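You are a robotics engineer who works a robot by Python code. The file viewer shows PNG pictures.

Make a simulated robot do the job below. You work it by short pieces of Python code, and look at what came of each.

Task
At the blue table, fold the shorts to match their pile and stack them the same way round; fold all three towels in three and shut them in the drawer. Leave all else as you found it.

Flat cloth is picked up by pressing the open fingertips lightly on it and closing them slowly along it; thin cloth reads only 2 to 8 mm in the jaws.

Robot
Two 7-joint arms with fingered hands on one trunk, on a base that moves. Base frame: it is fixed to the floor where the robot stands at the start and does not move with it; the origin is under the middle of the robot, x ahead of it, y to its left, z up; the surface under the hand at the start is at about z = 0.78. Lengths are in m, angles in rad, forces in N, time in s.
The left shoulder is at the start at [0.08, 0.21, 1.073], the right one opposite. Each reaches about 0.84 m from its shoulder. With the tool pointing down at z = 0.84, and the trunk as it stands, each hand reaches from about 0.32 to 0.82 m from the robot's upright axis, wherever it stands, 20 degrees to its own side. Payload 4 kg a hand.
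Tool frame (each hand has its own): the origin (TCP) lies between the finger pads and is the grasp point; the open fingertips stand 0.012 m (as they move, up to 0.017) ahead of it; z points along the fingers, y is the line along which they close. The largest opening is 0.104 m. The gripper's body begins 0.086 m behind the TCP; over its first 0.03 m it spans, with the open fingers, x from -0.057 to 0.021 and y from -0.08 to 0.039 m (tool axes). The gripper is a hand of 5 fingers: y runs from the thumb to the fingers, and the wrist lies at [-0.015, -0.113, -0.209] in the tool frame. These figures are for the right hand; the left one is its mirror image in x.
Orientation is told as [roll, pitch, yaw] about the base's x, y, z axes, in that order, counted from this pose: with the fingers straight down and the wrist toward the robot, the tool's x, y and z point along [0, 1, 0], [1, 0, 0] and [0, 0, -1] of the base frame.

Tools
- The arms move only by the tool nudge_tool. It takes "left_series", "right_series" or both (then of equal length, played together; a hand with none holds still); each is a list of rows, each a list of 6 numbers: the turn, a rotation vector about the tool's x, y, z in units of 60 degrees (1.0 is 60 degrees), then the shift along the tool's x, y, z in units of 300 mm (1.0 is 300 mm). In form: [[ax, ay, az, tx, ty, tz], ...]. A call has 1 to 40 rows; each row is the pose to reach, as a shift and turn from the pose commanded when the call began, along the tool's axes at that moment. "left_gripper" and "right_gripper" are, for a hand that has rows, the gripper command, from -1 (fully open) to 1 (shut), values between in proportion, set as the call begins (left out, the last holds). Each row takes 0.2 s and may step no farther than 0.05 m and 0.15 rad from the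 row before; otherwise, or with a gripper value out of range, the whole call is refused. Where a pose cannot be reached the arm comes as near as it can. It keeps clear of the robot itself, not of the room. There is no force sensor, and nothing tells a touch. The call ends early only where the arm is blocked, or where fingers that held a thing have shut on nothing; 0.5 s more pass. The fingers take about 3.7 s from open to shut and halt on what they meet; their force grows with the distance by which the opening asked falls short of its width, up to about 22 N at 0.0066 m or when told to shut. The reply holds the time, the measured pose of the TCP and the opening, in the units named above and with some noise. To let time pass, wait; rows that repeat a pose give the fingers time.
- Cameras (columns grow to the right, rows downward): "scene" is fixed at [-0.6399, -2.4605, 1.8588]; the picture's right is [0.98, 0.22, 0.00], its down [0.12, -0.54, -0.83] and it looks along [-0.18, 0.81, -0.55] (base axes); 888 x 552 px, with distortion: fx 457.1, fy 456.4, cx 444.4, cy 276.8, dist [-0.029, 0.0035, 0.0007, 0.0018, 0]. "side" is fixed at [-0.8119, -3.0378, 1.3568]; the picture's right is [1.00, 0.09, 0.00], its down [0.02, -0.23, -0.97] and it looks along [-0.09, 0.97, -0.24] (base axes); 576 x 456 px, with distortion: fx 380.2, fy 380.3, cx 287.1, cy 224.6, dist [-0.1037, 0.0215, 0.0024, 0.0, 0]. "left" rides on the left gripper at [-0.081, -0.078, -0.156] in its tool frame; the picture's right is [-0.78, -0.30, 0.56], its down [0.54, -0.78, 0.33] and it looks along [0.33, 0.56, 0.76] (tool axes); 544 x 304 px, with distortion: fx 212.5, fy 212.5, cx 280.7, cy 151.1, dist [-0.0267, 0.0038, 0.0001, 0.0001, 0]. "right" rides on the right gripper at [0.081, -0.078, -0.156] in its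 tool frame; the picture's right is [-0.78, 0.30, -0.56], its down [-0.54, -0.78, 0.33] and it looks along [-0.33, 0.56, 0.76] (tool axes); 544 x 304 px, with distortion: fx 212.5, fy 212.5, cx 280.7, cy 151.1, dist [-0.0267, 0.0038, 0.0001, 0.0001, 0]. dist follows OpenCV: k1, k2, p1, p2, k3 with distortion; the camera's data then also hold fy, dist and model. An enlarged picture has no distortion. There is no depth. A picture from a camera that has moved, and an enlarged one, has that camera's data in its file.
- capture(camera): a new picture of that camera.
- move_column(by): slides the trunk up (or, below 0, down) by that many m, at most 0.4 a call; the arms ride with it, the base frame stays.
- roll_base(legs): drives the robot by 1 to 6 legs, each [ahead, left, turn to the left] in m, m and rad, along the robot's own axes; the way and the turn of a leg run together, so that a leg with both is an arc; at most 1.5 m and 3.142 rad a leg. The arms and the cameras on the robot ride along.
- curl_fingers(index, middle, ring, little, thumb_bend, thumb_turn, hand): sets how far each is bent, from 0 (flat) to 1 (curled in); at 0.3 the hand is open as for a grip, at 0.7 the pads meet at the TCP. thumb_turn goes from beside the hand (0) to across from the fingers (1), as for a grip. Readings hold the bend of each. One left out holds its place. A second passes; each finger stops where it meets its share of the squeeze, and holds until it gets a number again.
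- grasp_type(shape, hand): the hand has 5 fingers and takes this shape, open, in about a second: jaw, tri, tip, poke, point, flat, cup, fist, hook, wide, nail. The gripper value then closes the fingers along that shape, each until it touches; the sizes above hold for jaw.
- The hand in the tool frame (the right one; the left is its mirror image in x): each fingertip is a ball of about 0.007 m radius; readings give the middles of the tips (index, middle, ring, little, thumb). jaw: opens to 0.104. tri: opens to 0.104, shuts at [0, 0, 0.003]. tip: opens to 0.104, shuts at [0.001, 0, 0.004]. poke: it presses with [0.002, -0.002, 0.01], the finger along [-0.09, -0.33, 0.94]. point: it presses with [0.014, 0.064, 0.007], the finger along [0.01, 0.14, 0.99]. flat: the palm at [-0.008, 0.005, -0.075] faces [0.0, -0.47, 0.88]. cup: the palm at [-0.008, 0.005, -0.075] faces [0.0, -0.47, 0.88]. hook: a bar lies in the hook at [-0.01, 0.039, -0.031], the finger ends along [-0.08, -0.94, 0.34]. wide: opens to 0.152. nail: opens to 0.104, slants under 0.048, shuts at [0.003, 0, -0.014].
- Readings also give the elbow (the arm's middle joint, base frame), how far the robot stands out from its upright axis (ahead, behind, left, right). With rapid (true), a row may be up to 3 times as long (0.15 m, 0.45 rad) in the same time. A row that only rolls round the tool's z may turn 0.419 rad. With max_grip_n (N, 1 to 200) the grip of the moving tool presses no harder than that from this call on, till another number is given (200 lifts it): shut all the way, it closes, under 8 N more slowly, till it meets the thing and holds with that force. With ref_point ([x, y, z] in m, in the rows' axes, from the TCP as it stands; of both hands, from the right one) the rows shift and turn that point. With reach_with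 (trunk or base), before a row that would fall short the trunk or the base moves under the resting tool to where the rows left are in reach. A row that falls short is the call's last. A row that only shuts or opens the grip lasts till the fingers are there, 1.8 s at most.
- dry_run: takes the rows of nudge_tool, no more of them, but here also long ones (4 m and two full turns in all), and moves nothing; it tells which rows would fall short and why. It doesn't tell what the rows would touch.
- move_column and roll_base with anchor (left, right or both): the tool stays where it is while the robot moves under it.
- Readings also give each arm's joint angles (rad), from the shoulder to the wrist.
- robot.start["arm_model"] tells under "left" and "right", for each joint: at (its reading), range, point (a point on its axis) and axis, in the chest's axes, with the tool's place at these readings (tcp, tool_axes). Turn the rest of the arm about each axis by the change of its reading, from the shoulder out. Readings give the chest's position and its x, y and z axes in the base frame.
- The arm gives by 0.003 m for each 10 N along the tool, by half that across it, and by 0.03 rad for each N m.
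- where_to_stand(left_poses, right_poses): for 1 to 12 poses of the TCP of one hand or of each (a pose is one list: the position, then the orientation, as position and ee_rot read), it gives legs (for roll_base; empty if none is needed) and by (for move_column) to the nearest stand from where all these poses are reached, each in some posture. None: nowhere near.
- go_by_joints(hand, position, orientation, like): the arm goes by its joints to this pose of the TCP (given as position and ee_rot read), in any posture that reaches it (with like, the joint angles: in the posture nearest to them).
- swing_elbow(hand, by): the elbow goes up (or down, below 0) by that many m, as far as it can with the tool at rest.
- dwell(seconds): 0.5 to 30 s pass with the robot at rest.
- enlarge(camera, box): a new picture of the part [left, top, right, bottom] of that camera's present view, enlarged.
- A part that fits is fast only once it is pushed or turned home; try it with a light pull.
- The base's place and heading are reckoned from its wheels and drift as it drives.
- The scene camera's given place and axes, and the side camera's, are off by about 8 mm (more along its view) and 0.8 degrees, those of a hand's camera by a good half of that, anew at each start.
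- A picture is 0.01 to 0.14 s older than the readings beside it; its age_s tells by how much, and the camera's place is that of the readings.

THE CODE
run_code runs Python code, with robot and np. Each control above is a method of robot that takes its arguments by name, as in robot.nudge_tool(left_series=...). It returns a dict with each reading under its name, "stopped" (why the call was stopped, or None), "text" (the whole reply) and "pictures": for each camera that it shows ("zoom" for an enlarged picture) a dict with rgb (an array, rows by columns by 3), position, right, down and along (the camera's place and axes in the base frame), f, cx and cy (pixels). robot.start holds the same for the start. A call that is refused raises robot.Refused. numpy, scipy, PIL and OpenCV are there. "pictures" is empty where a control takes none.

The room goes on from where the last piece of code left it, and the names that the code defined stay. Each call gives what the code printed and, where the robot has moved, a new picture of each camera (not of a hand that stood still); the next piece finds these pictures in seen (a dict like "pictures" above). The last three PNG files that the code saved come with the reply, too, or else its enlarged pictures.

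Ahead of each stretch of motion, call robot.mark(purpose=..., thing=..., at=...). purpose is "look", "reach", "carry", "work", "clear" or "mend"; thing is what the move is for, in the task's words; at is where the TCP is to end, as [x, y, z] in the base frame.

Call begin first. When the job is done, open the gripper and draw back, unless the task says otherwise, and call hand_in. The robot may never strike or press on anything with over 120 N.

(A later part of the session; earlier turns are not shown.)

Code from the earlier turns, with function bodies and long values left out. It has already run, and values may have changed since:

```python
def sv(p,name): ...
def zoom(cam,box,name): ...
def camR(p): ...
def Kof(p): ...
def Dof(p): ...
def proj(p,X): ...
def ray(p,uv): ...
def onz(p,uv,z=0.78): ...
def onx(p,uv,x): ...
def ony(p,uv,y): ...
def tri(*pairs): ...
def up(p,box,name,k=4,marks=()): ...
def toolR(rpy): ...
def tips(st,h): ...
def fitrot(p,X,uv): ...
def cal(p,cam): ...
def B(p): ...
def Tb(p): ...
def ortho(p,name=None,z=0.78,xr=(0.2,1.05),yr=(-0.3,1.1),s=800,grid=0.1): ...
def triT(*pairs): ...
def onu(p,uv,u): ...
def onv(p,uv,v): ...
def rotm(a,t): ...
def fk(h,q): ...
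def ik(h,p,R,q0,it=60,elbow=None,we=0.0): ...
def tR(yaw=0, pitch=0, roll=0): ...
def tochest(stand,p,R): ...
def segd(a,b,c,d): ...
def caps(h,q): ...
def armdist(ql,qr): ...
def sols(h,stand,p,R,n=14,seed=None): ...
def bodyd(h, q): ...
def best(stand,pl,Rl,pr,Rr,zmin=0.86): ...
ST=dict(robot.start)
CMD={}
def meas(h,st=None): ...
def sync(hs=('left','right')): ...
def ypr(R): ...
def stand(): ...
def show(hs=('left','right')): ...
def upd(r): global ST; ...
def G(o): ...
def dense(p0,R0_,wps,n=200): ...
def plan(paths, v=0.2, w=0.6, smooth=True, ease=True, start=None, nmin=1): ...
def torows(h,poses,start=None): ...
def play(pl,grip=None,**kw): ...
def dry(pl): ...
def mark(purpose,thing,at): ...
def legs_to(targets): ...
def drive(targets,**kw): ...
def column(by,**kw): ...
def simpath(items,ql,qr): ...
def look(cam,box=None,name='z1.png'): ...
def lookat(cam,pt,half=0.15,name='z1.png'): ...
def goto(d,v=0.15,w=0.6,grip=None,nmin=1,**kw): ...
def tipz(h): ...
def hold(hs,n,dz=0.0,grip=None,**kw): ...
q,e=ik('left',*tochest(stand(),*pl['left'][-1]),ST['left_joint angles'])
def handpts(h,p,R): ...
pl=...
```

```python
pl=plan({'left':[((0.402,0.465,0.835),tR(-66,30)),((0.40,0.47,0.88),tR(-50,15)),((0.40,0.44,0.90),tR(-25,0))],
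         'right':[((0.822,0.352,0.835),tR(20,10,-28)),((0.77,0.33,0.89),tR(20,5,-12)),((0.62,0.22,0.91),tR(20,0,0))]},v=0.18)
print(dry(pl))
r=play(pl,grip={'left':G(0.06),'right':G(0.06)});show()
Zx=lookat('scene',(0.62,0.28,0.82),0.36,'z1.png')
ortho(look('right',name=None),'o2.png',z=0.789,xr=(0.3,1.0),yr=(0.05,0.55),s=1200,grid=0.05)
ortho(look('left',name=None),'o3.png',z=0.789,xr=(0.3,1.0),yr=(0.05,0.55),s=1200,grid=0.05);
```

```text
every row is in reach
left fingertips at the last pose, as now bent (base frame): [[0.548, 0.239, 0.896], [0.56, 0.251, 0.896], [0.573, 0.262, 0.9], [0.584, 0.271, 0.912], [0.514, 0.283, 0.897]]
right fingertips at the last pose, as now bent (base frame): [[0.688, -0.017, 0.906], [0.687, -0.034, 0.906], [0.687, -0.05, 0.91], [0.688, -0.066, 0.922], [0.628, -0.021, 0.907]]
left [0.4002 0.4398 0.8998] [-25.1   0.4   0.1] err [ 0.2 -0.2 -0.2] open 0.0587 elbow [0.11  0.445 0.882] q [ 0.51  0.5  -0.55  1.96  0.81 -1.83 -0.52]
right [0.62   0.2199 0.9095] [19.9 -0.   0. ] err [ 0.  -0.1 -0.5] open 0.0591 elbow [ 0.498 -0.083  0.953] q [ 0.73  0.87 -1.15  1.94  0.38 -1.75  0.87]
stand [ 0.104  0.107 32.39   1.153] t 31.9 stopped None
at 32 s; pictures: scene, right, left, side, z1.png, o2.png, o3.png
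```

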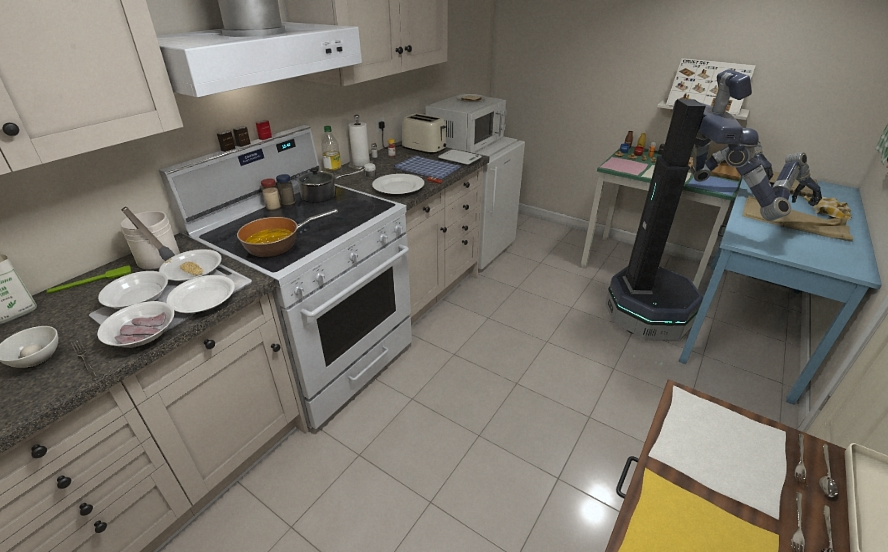

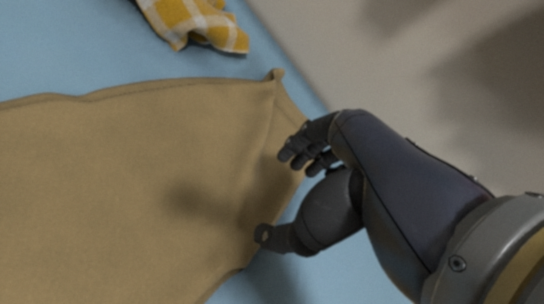

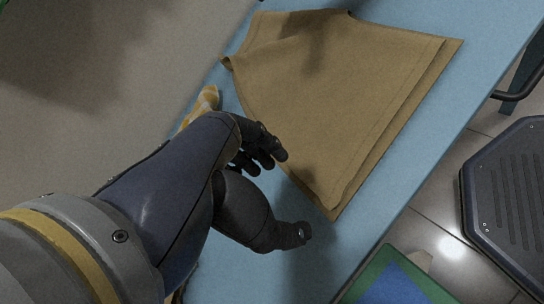

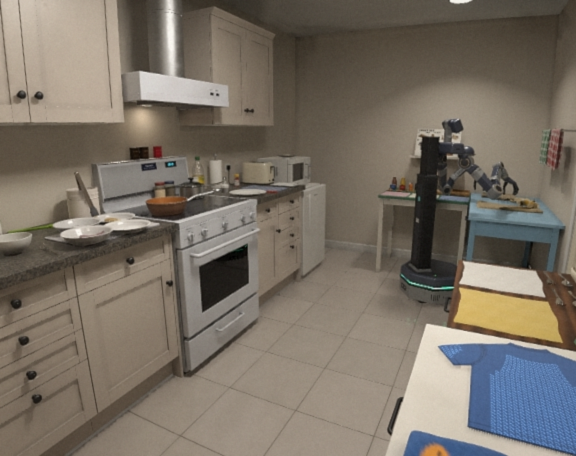

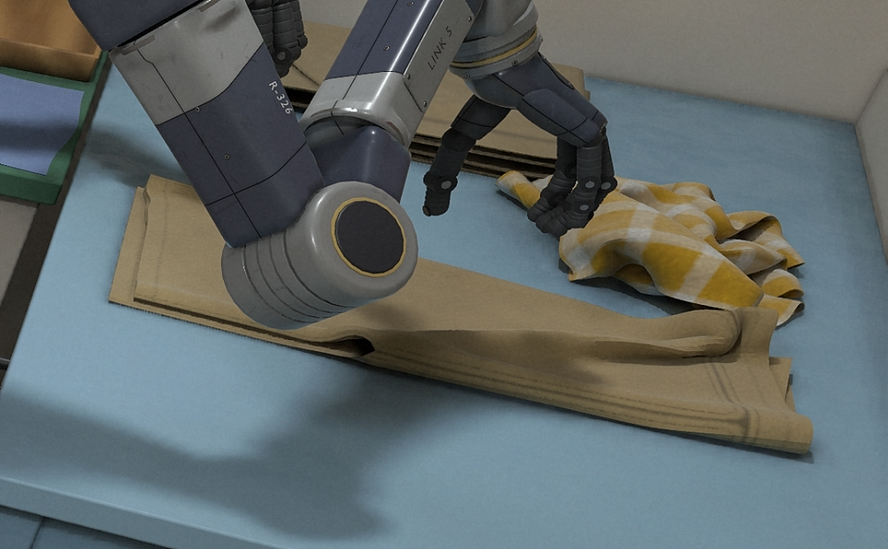

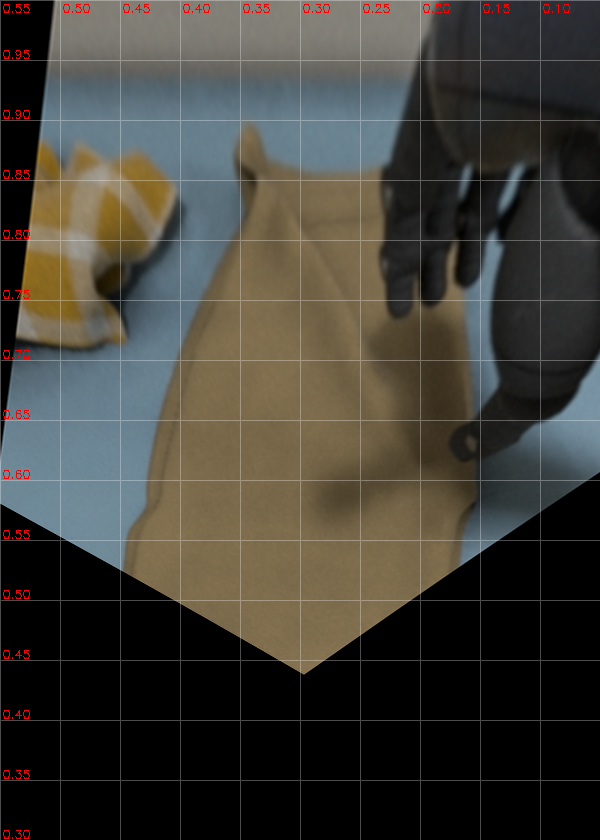

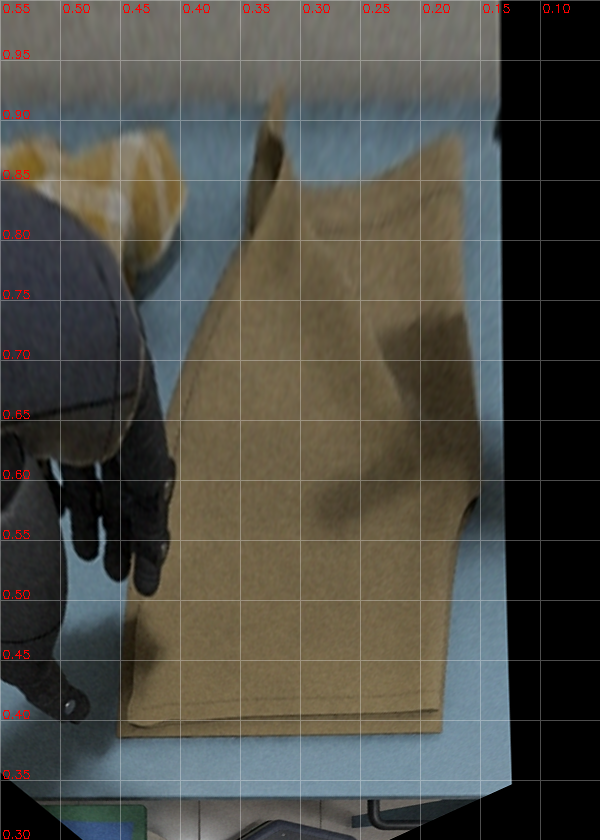

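```python
lookat('right',(0.8,0.28,0.8),0.13,'z1.png');lookat('left',(0.8,0.27,0.8),0.13,'z2.png');lookat('scene',(0.78,0.26,0.8),0.16,'z3.png');
```

```text
at 32 s; pictures: z1.png, z2.png, z3.png
```

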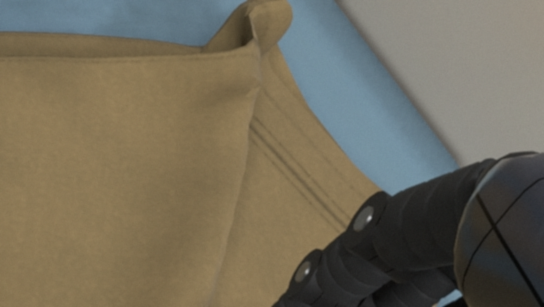

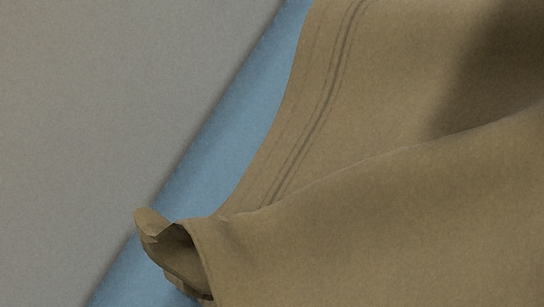

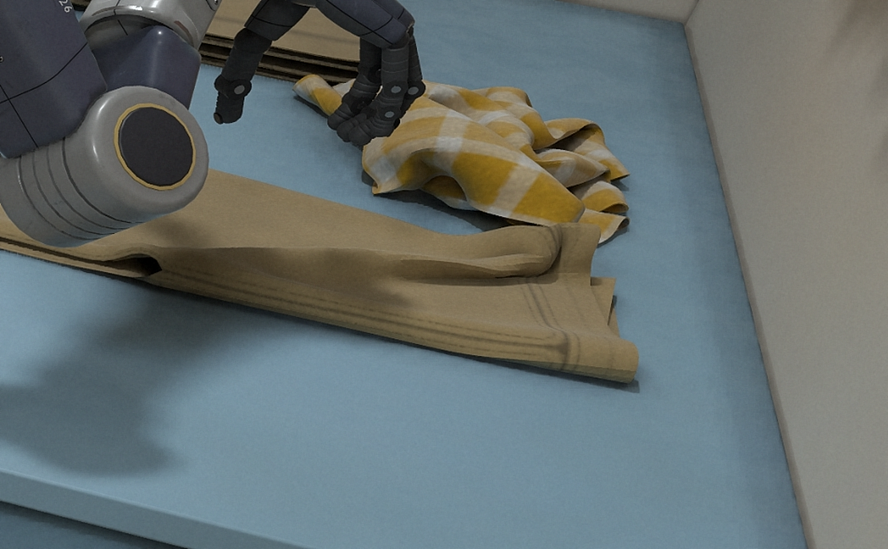

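```python
mark('reach','shorts',(0.848,0.315,0.795))
r=drive([(0.18,0.14,8)]);show()
pl=plan({'left':[((0.76,0.325,0.885),tR(-30)),((0.848,0.315,0.845),tR(-28))],
         'right':[((0.80,0.13,0.885),tR(22)),((0.848,0.178,0.845),tR(28))]},v=0.2)
print(dry(pl))
ql,e=ik('left',*tochest(stand(),*pl['left'][-1]),ST['left_joint angles']);qr,e2=ik('right',*tochest(stand(),*pl['right'][-1]),ST['right_joint angles']);print(e,e2,armdist(ql,qr))
ortho(look('right',name=None),'o2.png',z=0.789,xr=(0.5,1.0),yr=(0.05,0.55),s=1400,grid=0.05)
ortho(look('left',name=None),'o3.png',z=0.789,xr=(0.5,1.0),yr=(0.05,0.55),s=1400,grid=0.05);
```

```text
left [0.5878 0.3198 0.8992] [-49.5   0.2   0. ] err [0. 0. 0.] open 0.0587 elbow [0.327 0.445 0.883] q [ 0.51  0.5  -0.54  1.95  0.81 -1.83 -0.52]
right [0.6976 0.0283 0.9092] [-4.5 -0.   0. ] err [0. 0. 0.] open 0.0591 elbow [ 0.462 -0.198  0.953] q [ 0.73  0.87 -1.15  1.94  0.38 -1.75  0.87]
stand [0.178 0.138 8.09  1.153] t 34.0 stopped None
every row is in reach
left fingertips at the last pose, as now bent (base frame): [[0.924, -0.05, 0.841], [0.937, -0.039, 0.841], [0.95, -0.028, 0.845], [0.962, -0.021, 0.857], [0.88, 0.011, 0.842]]
right fingertips at the last pose, as now bent (base frame): [[0.89, -0.135, 0.841], [0.892, -0.152, 0.841], [0.894, -0.167, 0.845], [0.899, -0.183, 0.857], [0.816, -0.149, 0.842]]
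8.836546125633403e-05 2.286874156053093e-06 0.007180769103994622
at 34 s; pictures: scene, right, left, side, o2.png, o3.png
```

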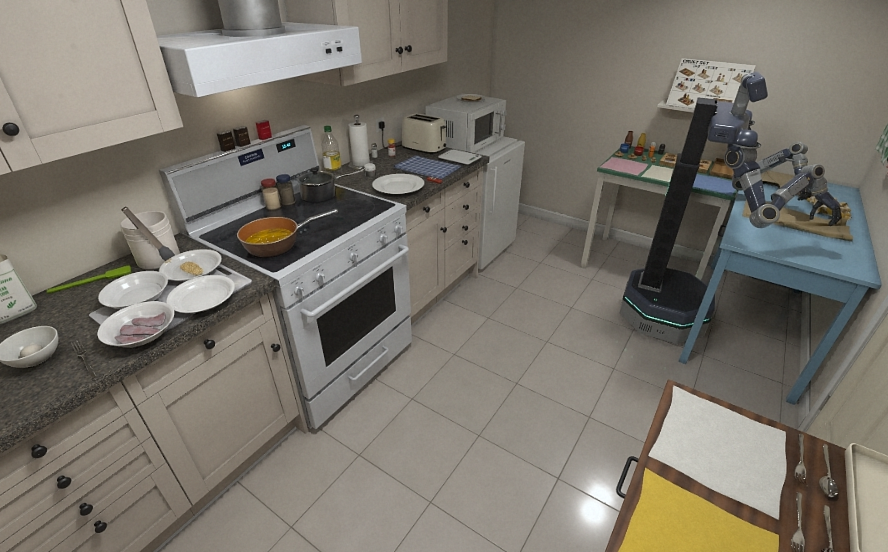

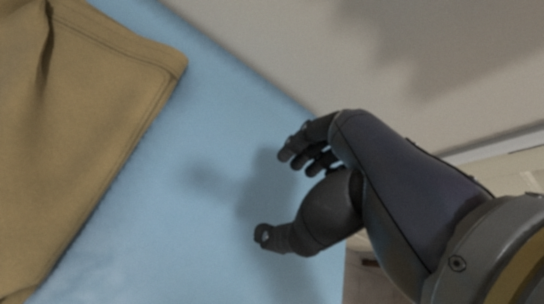

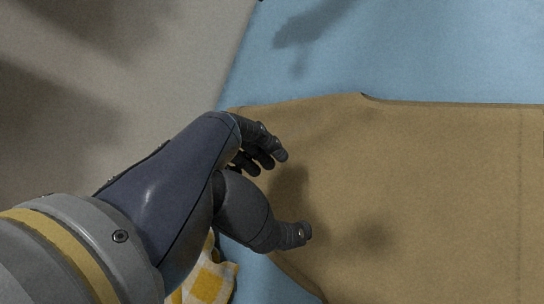

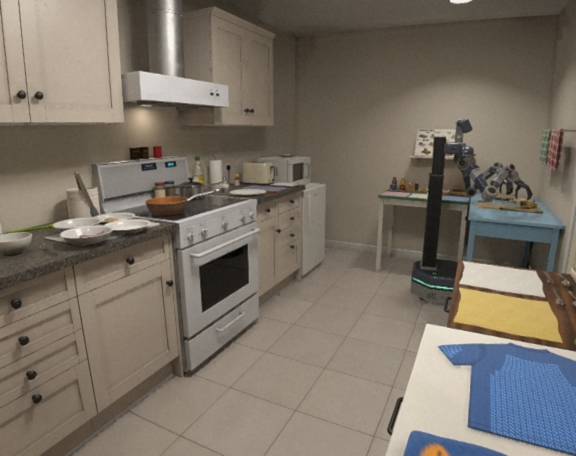

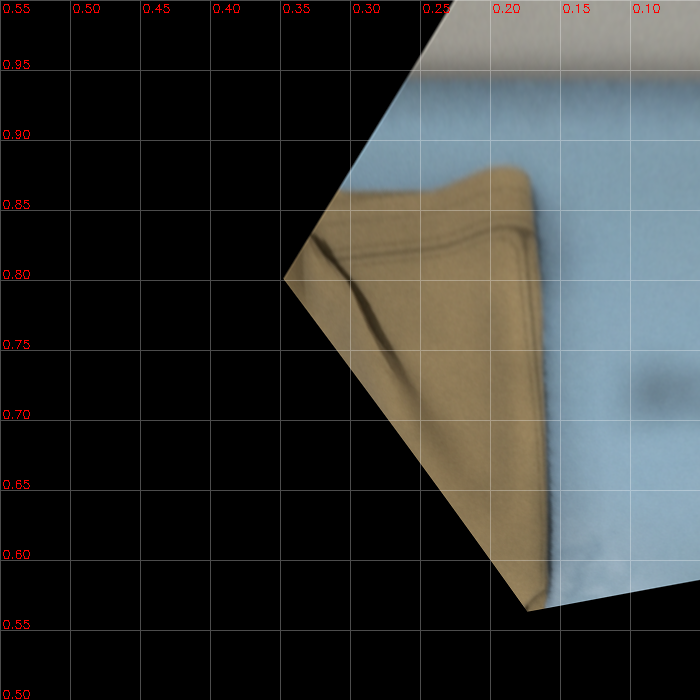

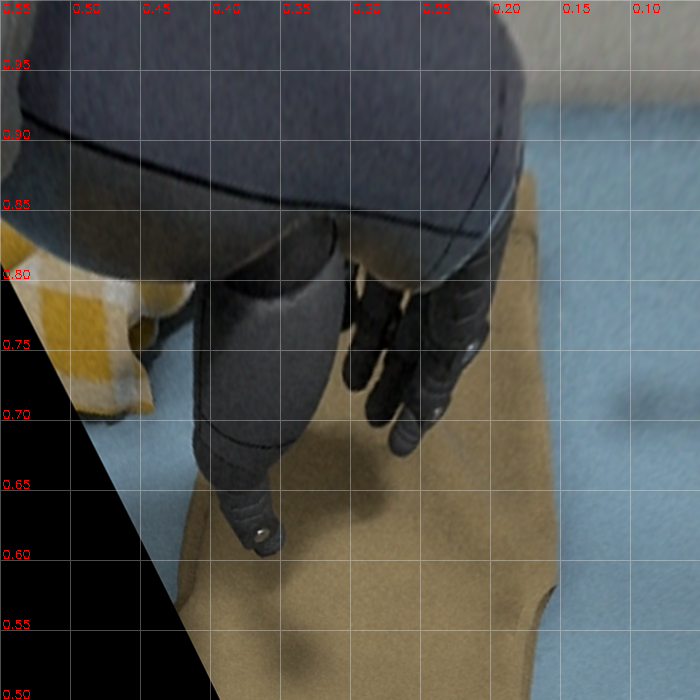

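```python
pl=plan({'left':[((0.77,0.322,0.885),tR(-26,0,-5)),((0.848,0.315,0.845),tR(-22,-2,-6))],
         'right':[((0.80,0.135,0.885),tR(22,0,5)),((0.848,0.192,0.845),tR(28,-2,6))]},v=0.2)
t=dry(pl);print(t)
ql,e=ik('left',*tochest(stand(),*pl['left'][-1]),ST['left_joint angles']);qr,e2=ik('right',*tochest(stand(),*pl['right'][-1]),ST['right_joint angles']);print(e,e2,armdist(ql,qr))
if t.startswith('every'):
    r=play(pl);show()
    ortho(look('right',name=None),'o2.png',z=0.789,xr=(0.7,1.0),yr=(0.1,0.45),s=2000,grid=0.025)
    ortho(look('left',name=None),'o3.png',z=0.789,xr=(0.7,1.0),yr=(0.1,0.45),s=2000,grid=0.025)
    lookat('scene',(0.78,0.26,0.82),0.2,'z3.png')
```

```text
every row is in reach
left fingertips at the last pose, as now bent (base frame): [[0.927, -0.048, 0.841], [0.938, -0.036, 0.839], [0.95, -0.023, 0.841], [0.963, -0.014, 0.852], [0.877, 0.008, 0.844]]
right fingertips at the last pose, as now bent (base frame): [[0.895, -0.121, 0.841], [0.897, -0.138, 0.839], [0.899, -0.154, 0.841], [0.904, -0.171, 0.851], [0.821, -0.136, 0.844]]
0.00017802884742559123 2.387200086744912e-05 0.007701296104116448
left [0.8476 0.3144 0.8459] [-22.1  -1.8  -6.2] err [-0.4 -0.6  0.9] open 0.0587 elbow [0.469 0.421 0.984] q [ 0.09  1.03 -0.44  0.78  0.65 -1.19 -0.29]
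right [0.8477 0.192  0.8458] [28.2 -2.1  6.1] err [-0.3  0.   0.8] open 0.0591 elbow [ 0.548 -0.09   1.009] q [ 0.2   1.11 -1.    0.93  0.82 -1.08  0.24]
stand [0.179 0.138 8.09  1.153] t 36.0 stopped None
at 36 s; pictures: scene, right, left, side, o2.png, o3.png, z3.png
```

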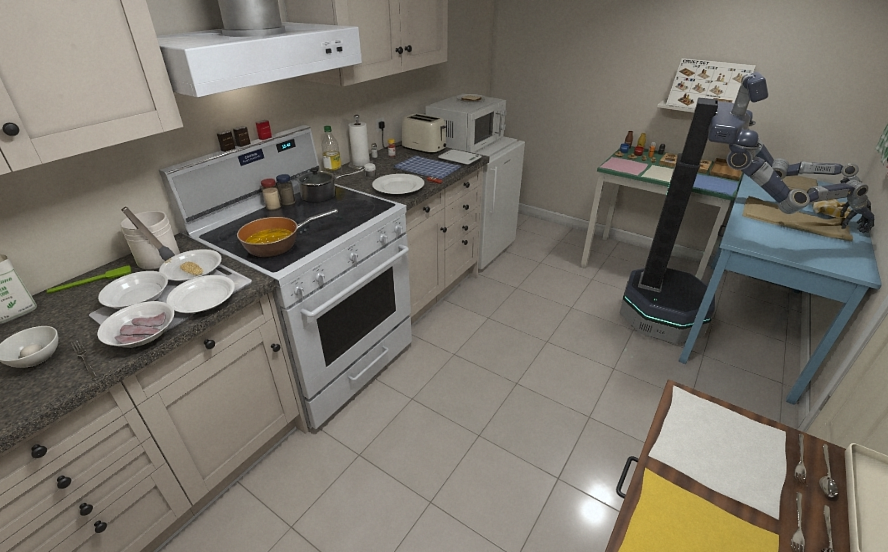

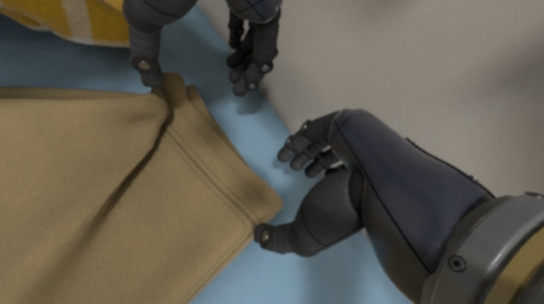

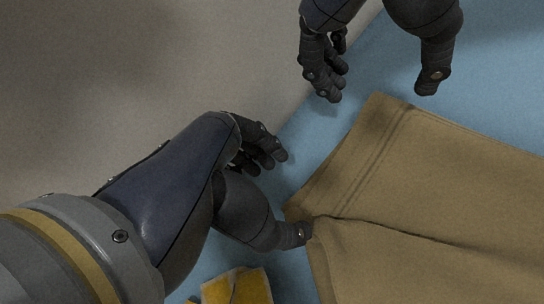

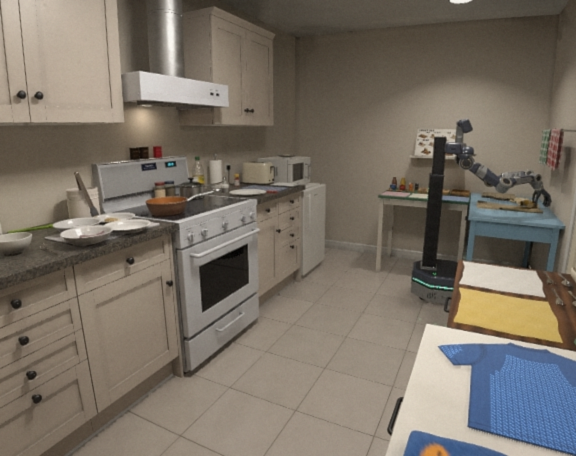

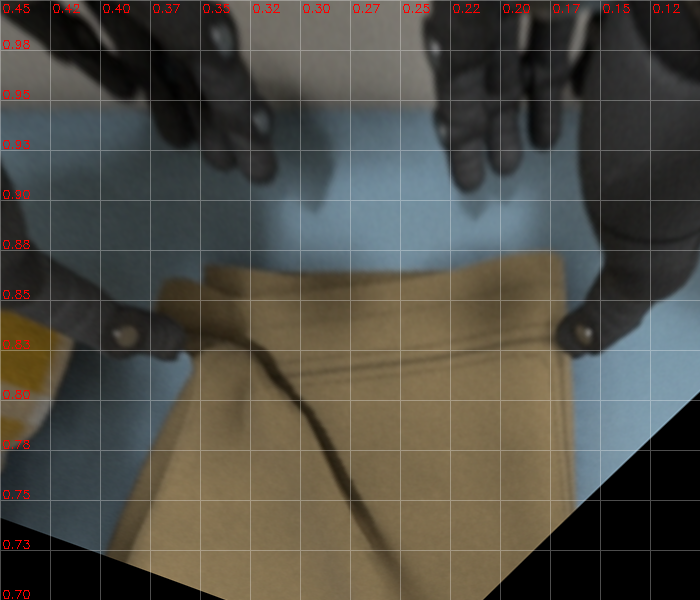

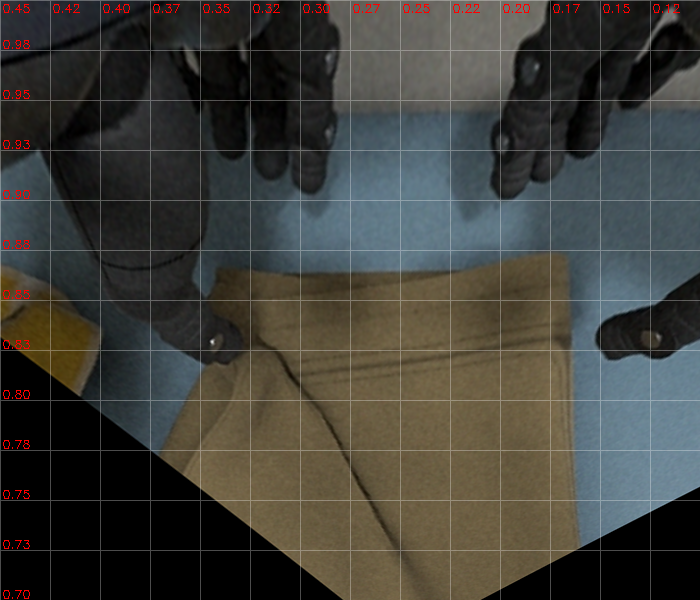

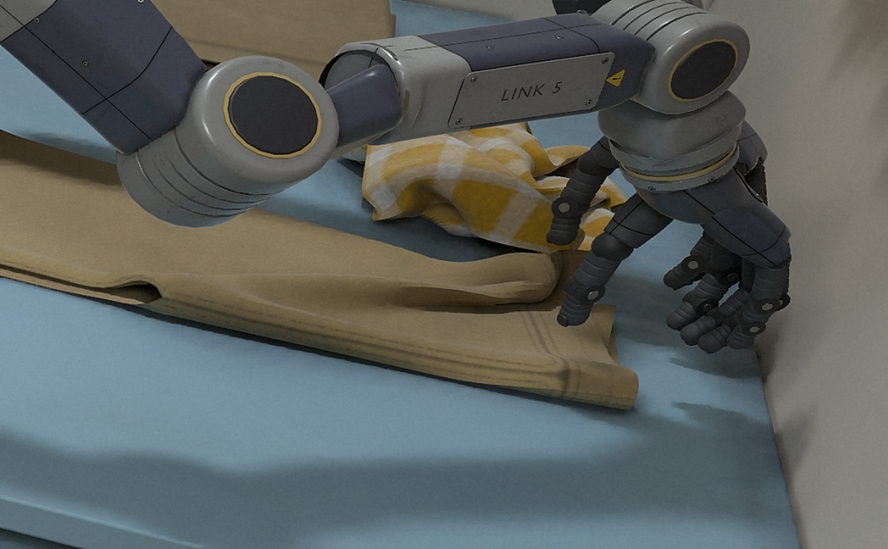

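```python
Za=lookat('right',(0.82,0.32,0.80),0.08,'z1.png');Zb=lookat('left',(0.82,0.32,0.80),0.08,'z2.png');Zc=lookat('side',(0.8,0.3,0.8),0.2,'z3.png');
```

```text
at 36 s; pictures: z1.png, z2.png, z3.png
```

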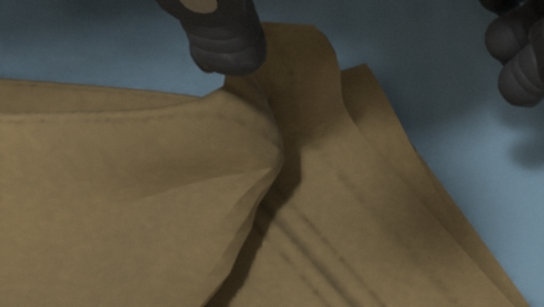

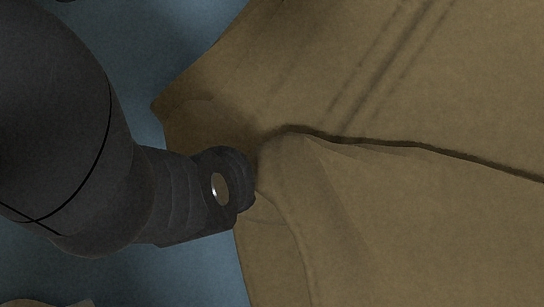

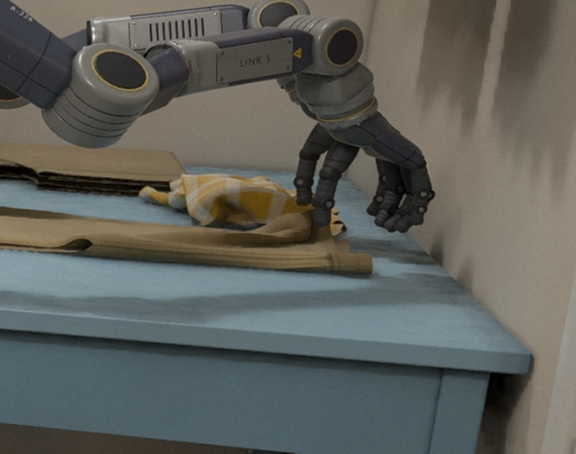

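```python
mark('work','shorts',(0.851,0.317,0.791))
pl=plan({'left':[((0.868,0.288,0.83),None),((0.871,0.290,0.803),None),((0.871,0.324,0.797),None),((0.858,0.322,0.805),None)],
         'right':[((0.85,0.166,0.835),None),((0.85,0.168,0.825),None),((0.851,0.197,0.82),None),((0.851,0.197,0.815),None)]},v=0.06)
t=dry(pl);print(t)
if t.startswith('every'):
    r=play(pl);show()
    Za=lookat('right',(0.82,0.30,0.80),0.1,'z1.png');lookat('scene',(0.78,0.26,0.82),0.2,'z3.png')
```

```text
every row is in reach
left fingertips at the last pose, as now bent (base frame): [[0.939, -0.045, 0.801], [0.95, -0.033, 0.799], [0.962, -0.02, 0.801], [0.975, -0.012, 0.812], [0.888, 0.011, 0.804]]
right fingertips at the last pose, as now bent (base frame): [[0.9, -0.118, 0.811], [0.901, -0.134, 0.809], [0.903, -0.151, 0.811], [0.909, -0.167, 0.821], [0.826, -0.132, 0.813]]
left [0.8577 0.3226 0.8047] [-22.1  -1.9  -6.1] err [-0.3  0.6 -0.3] open 0.0599 elbow [0.471 0.414 0.985] q [ 0.06  1.03 -0.41  0.62  0.67 -1.07 -0.39]
right [0.8507 0.1975 0.8146] [28.1 -2.   6. ] err [-0.3  0.5 -0.4] open 0.0591 elbow [ 0.544 -0.082  1.002] q [ 0.17  1.08 -1.01  0.86  0.82 -0.99  0.22]
stand [0.179 0.138 8.09  1.154] t 38.7 stopped None
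at 39 s; pictures: scene, right, left, side, z1.png, z3.png
```

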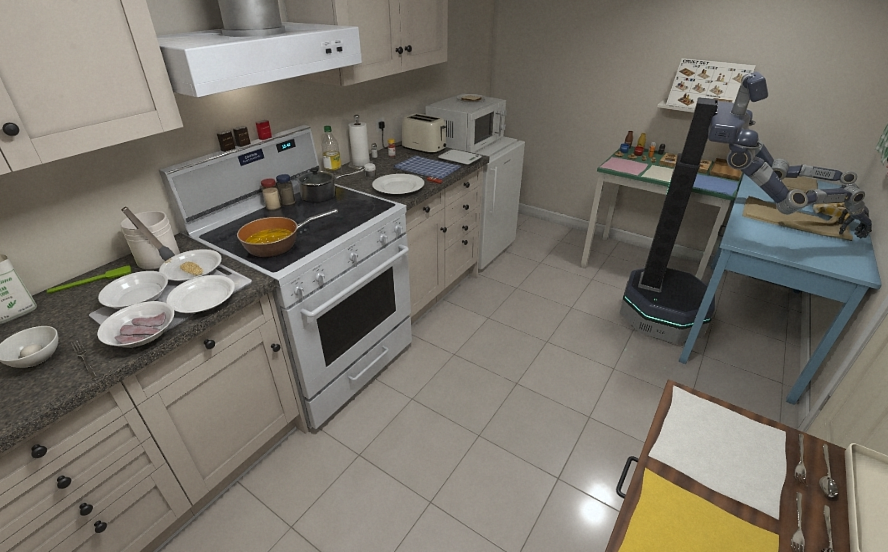

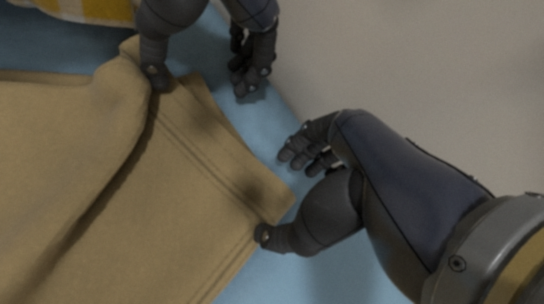

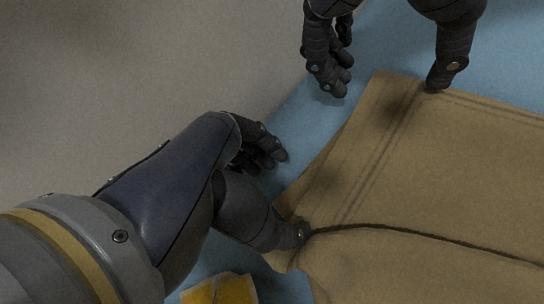

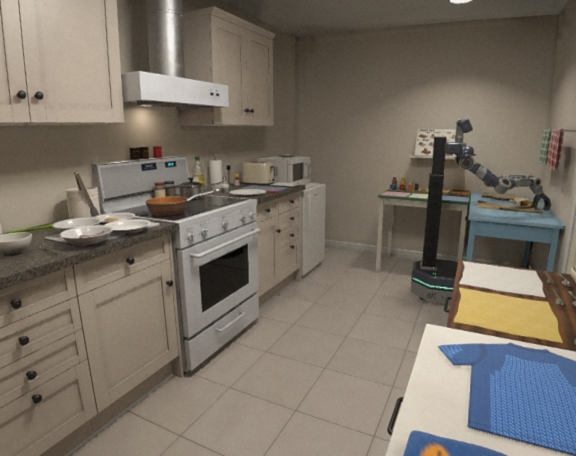

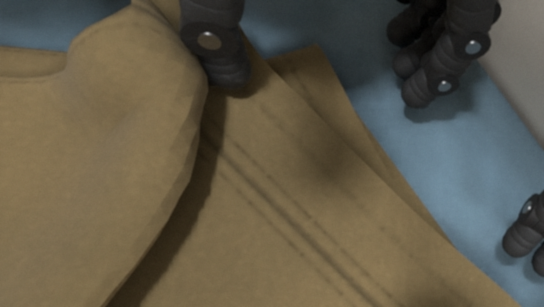

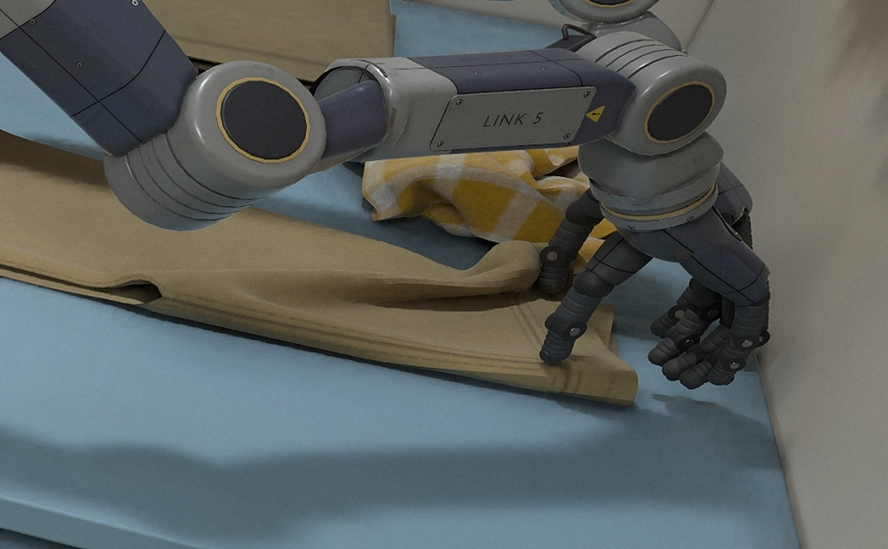

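```python
mark('mend','shorts',(0.85,0.317,0.815))
pl=plan({'left':[((0.860,0.321,0.801),None),((0.877,0.316,0.800),None),((0.877,0.316,0.822),None),((0.85,0.317,0.826),None)],
         'right':[((0.851,0.196,0.815),None),((0.851,0.192,0.815),None),((0.851,0.192,0.815),None),((0.851,0.196,0.815),None)]},v=0.06,smooth=False)
r=play(pl,grip={'left':G(0.052)});show()
Za=lookat('right',(0.82,0.30,0.80),0.1,'z1.png');lookat('scene',(0.78,0.26,0.82),0.2,'z3.png');
```

```text
left [0.85   0.3167 0.8258] [-22.1  -1.9  -6.1] err [-0.  -0.3 -0.2] open 0.0519 elbow [0.468 0.422 0.982] q [ 0.09  1.03 -0.46  0.73  0.67 -1.14 -0.31]
right [0.8505 0.1962 0.8153] [28.1 -2.   6. ] err [-0.5  0.2  0.3] open 0.0591 elbow [ 0.544 -0.083  1.001] q [ 0.17  1.08 -1.01  0.86  0.82 -1.    0.22]
stand [0.179 0.138 8.09  1.153] t 40.7 stopped None
at 41 s; pictures: scene, left, side, z1.png, z3.png
```

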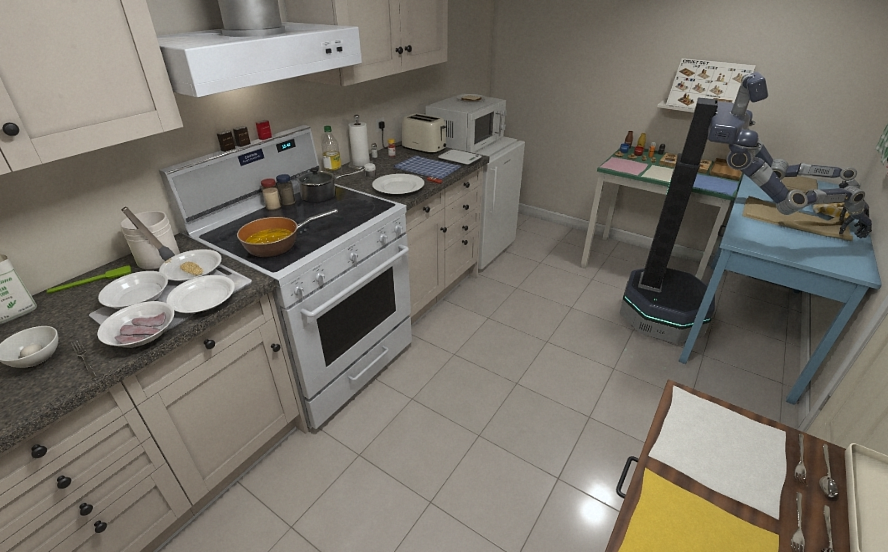

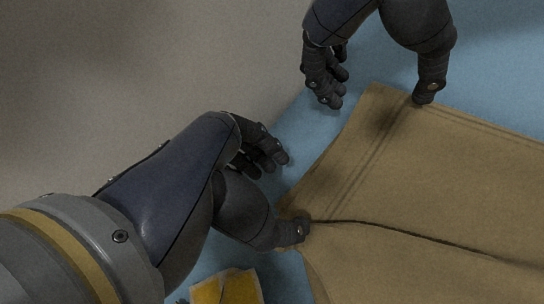

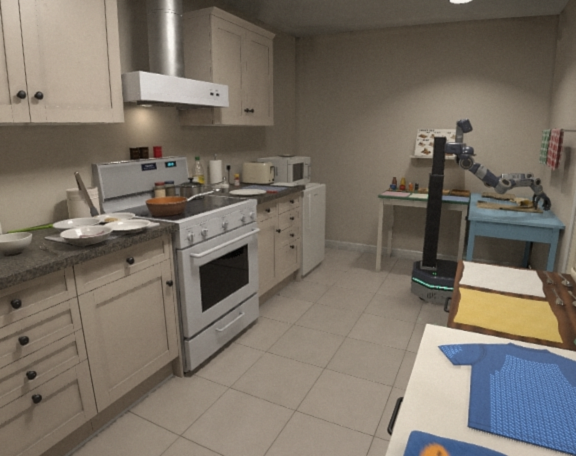

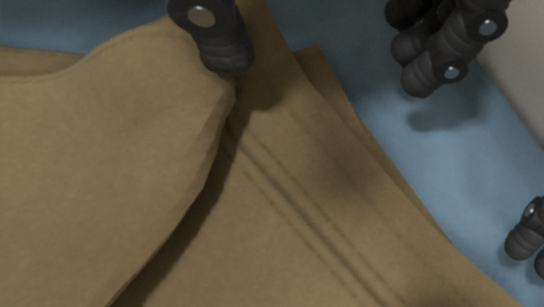

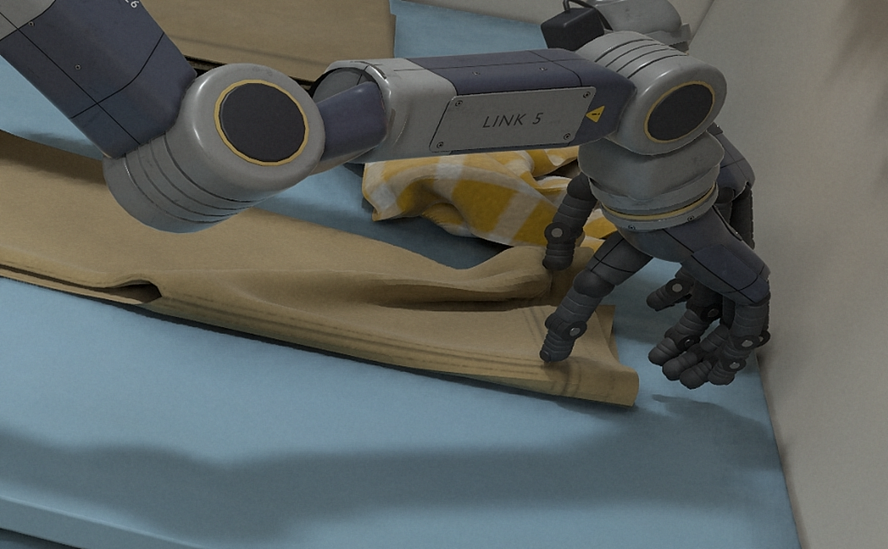

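```python
mark('work','shorts',(0.852,0.306,0.791))
pl=plan({'left':[((0.853,0.306,0.815),tR(-22,-2,-7)),((0.853,0.306,0.7905),None)],
         'right':[((0.851,0.193,0.812),tR(28,-2,7)),((0.851,0.193,0.7905),None)]},v=0.06)
t=dry(pl);print(t)
if t.startswith('every'):
    r=play(pl);show();print(tipz('left'),tipz('right'))
    r=hold(['left','right'],12,grip={'left':1,'right':1});show();print(ST['left_fingertips'],ST['right_fingertips'])
    lookat('left',CMD['left'][0],0.08,'z1.png');lookat('right',CMD['right'][0],0.08,'z2.png');lookat('scene',(0.78,0.26,0.82),0.2,'z3.png')
```

```text
every row is in reach
left fingertips at the last pose, as now bent (base frame): [[0.925, -0.055, 0.786], [0.937, -0.043, 0.784], [0.949, -0.031, 0.786], [0.962, -0.022, 0.796], [0.881, -0.005, 0.789]]
right fingertips at the last pose, as now bent (base frame): [[0.898, -0.121, 0.786], [0.9, -0.138, 0.784], [0.902, -0.154, 0.786], [0.907, -0.171, 0.796], [0.824, -0.136, 0.789]]
left [0.8536 0.3057 0.796 ] [-22.1  -1.9  -6.9] err [ 0.6 -0.3  5.5] open 0.053 elbow [0.47  0.411 0.982] q [ 0.04  1.02 -0.44  0.62  0.69 -1.04 -0.36]
right [0.851  0.1934 0.7945] [28.3 -1.8  6.8] err [0.  0.4 4. ] open 0.0595 elbow [ 0.54  -0.081  0.993] q [ 0.16  1.04 -1.    0.81  0.83 -0.94  0.17]
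stand [0.179 0.138 8.09  1.153] t 42.1 stopped None
[0.7849 0.7822 0.7859 0.7945 0.7869] [0.7839 0.7819 0.7827 0.7929 0.7853]
left [0.8536 0.3065 0.7943] [-22.1  -1.7  -6.8] err [0.6 0.5 3.8] open 0.0015 elbow [0.469 0.411 0.98 ] q [ 0.04  1.02 -0.44  0.62  0.69 -1.04 -0.36]
right [0.8506 0.1936 0.7945] [28.2 -2.   6.9] err [-0.4  0.6  4. ] open 0.0 elbow [ 0.54  -0.081  0.993] q [ 0.16  1.05 -1.    0.81  0.83 -0.94  0.17]
stand [0.179 0.138 8.09  1.153] t 47.4 stopped None
[[-0.0057, -0.0019, 0.002], [0.0078, -0.0021, 0.0024], [0.0279, -0.0015, 0.0018], [0.0416, 0.001, -0.0128], [-0.0013, -0.016, 0.0013]] [[0.0076, 0.0001, 0.0035], [-0.0071, 0.0019, 0.0039], [-0.0268, 0.0006, 0.0015], [-0.0427, 0.0022, -0.013], [-0.0006, -0.0151, 0.0021]]
at 47 s; pictures: scene, right, left, side, z1.png, z2.png, z3.png
```

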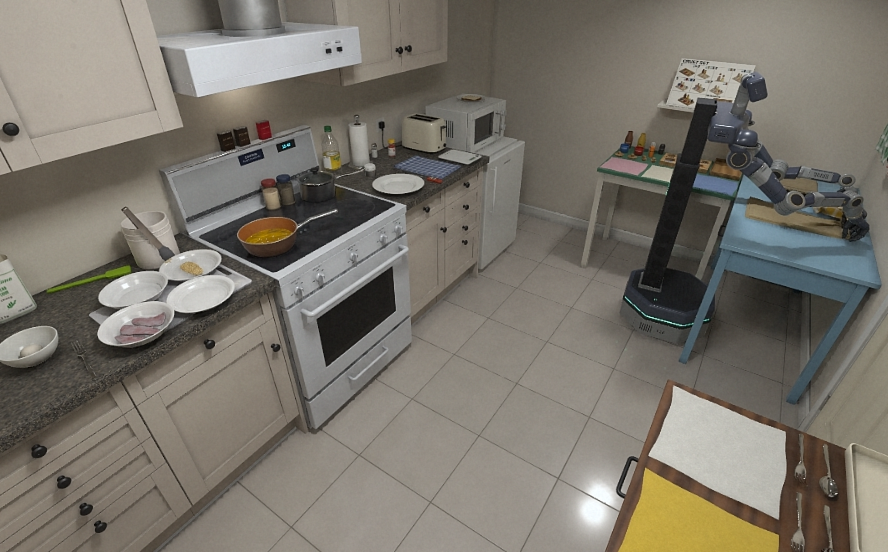

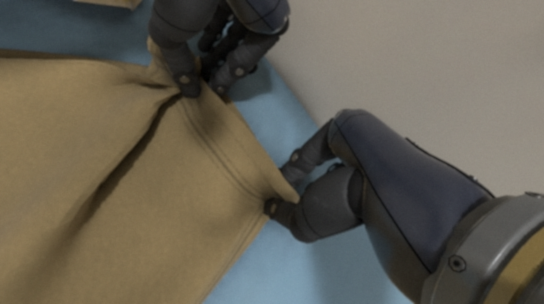

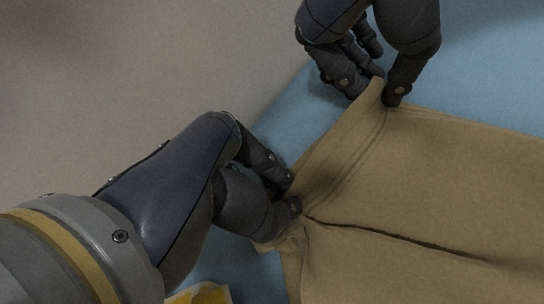

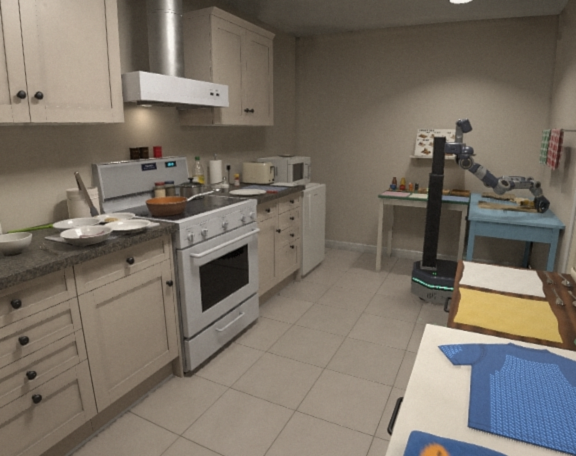

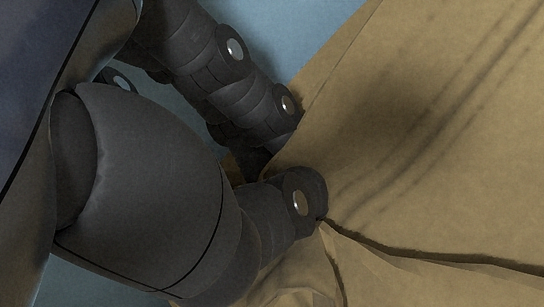

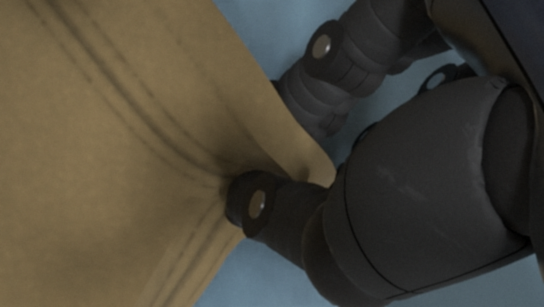

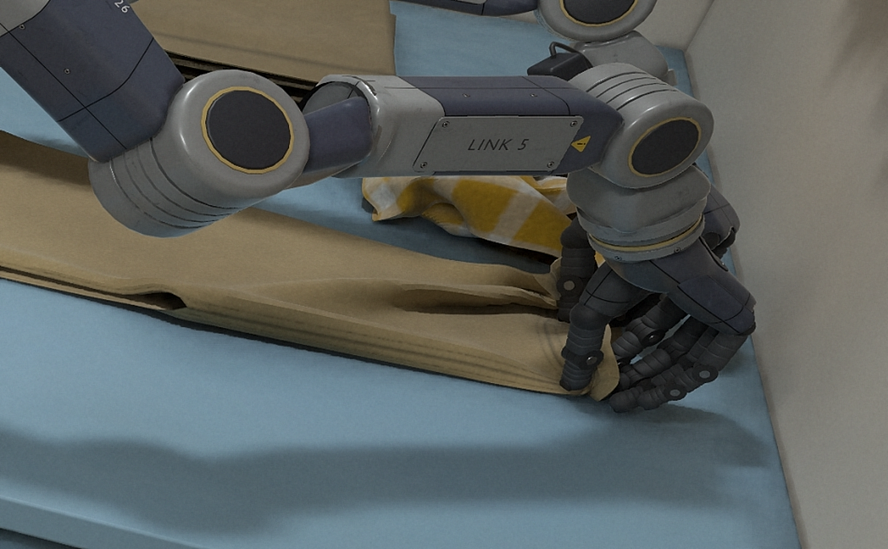

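```python
mark('work','shorts',(0.385,0.306,0.81))
pl=plan({'left':[((0.84,0.306,0.82),None),((0.76,0.306,0.90),None),((0.675,0.306,0.965),tR(-22,3,-7))],
         'right':[((0.838,0.193,0.82),None),((0.758,0.193,0.90),None),((0.673,0.193,0.965),tR(28,3,7))]},v=0.15)
t=dry(pl);print(t)
if t.startswith('every'):
    r=play(pl);show()
    lookat('scene',(0.62,0.26,0.86),0.32,'z1.png');lookat('side',(0.62,0.26,0.86),0.32,'z2.png');
```

```text
every row is in reach
left fingertips at the last pose, as now bent (base frame): [[0.734, 0.034, 0.964], [0.744, 0.044, 0.961], [0.759, 0.058, 0.961], [0.77, 0.068, 0.972], [0.728, 0.047, 0.964]]
right fingertips at the last pose, as now bent (base frame): [[0.696, -0.059, 0.963], [0.699, -0.073, 0.96], [0.7, -0.093, 0.961], [0.703, -0.11, 0.973], [0.682, -0.068, 0.962]]
left [0.6743 0.3065 0.9654] [-21.9   3.2  -7. ] err [-0.7  0.5  0.4] open 0.0008 elbow [0.401 0.449 0.925] q [ 0.3   0.77 -0.45  1.79  0.65 -1.74  0.02]
right [0.6729 0.1936 0.9651] [28.1  3.   6.9] err [-0.1  0.6  0.1] open 0.0 elbow [ 0.526 -0.14   0.991] q [ 0.4   1.03 -1.03  1.84  0.7  -1.56  0.7 ]
stand [0.179 0.138 8.09  1.153] t 49.9 stopped None
at 50 s; pictures: scene, right, left, side, z1.png, z2.png
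```

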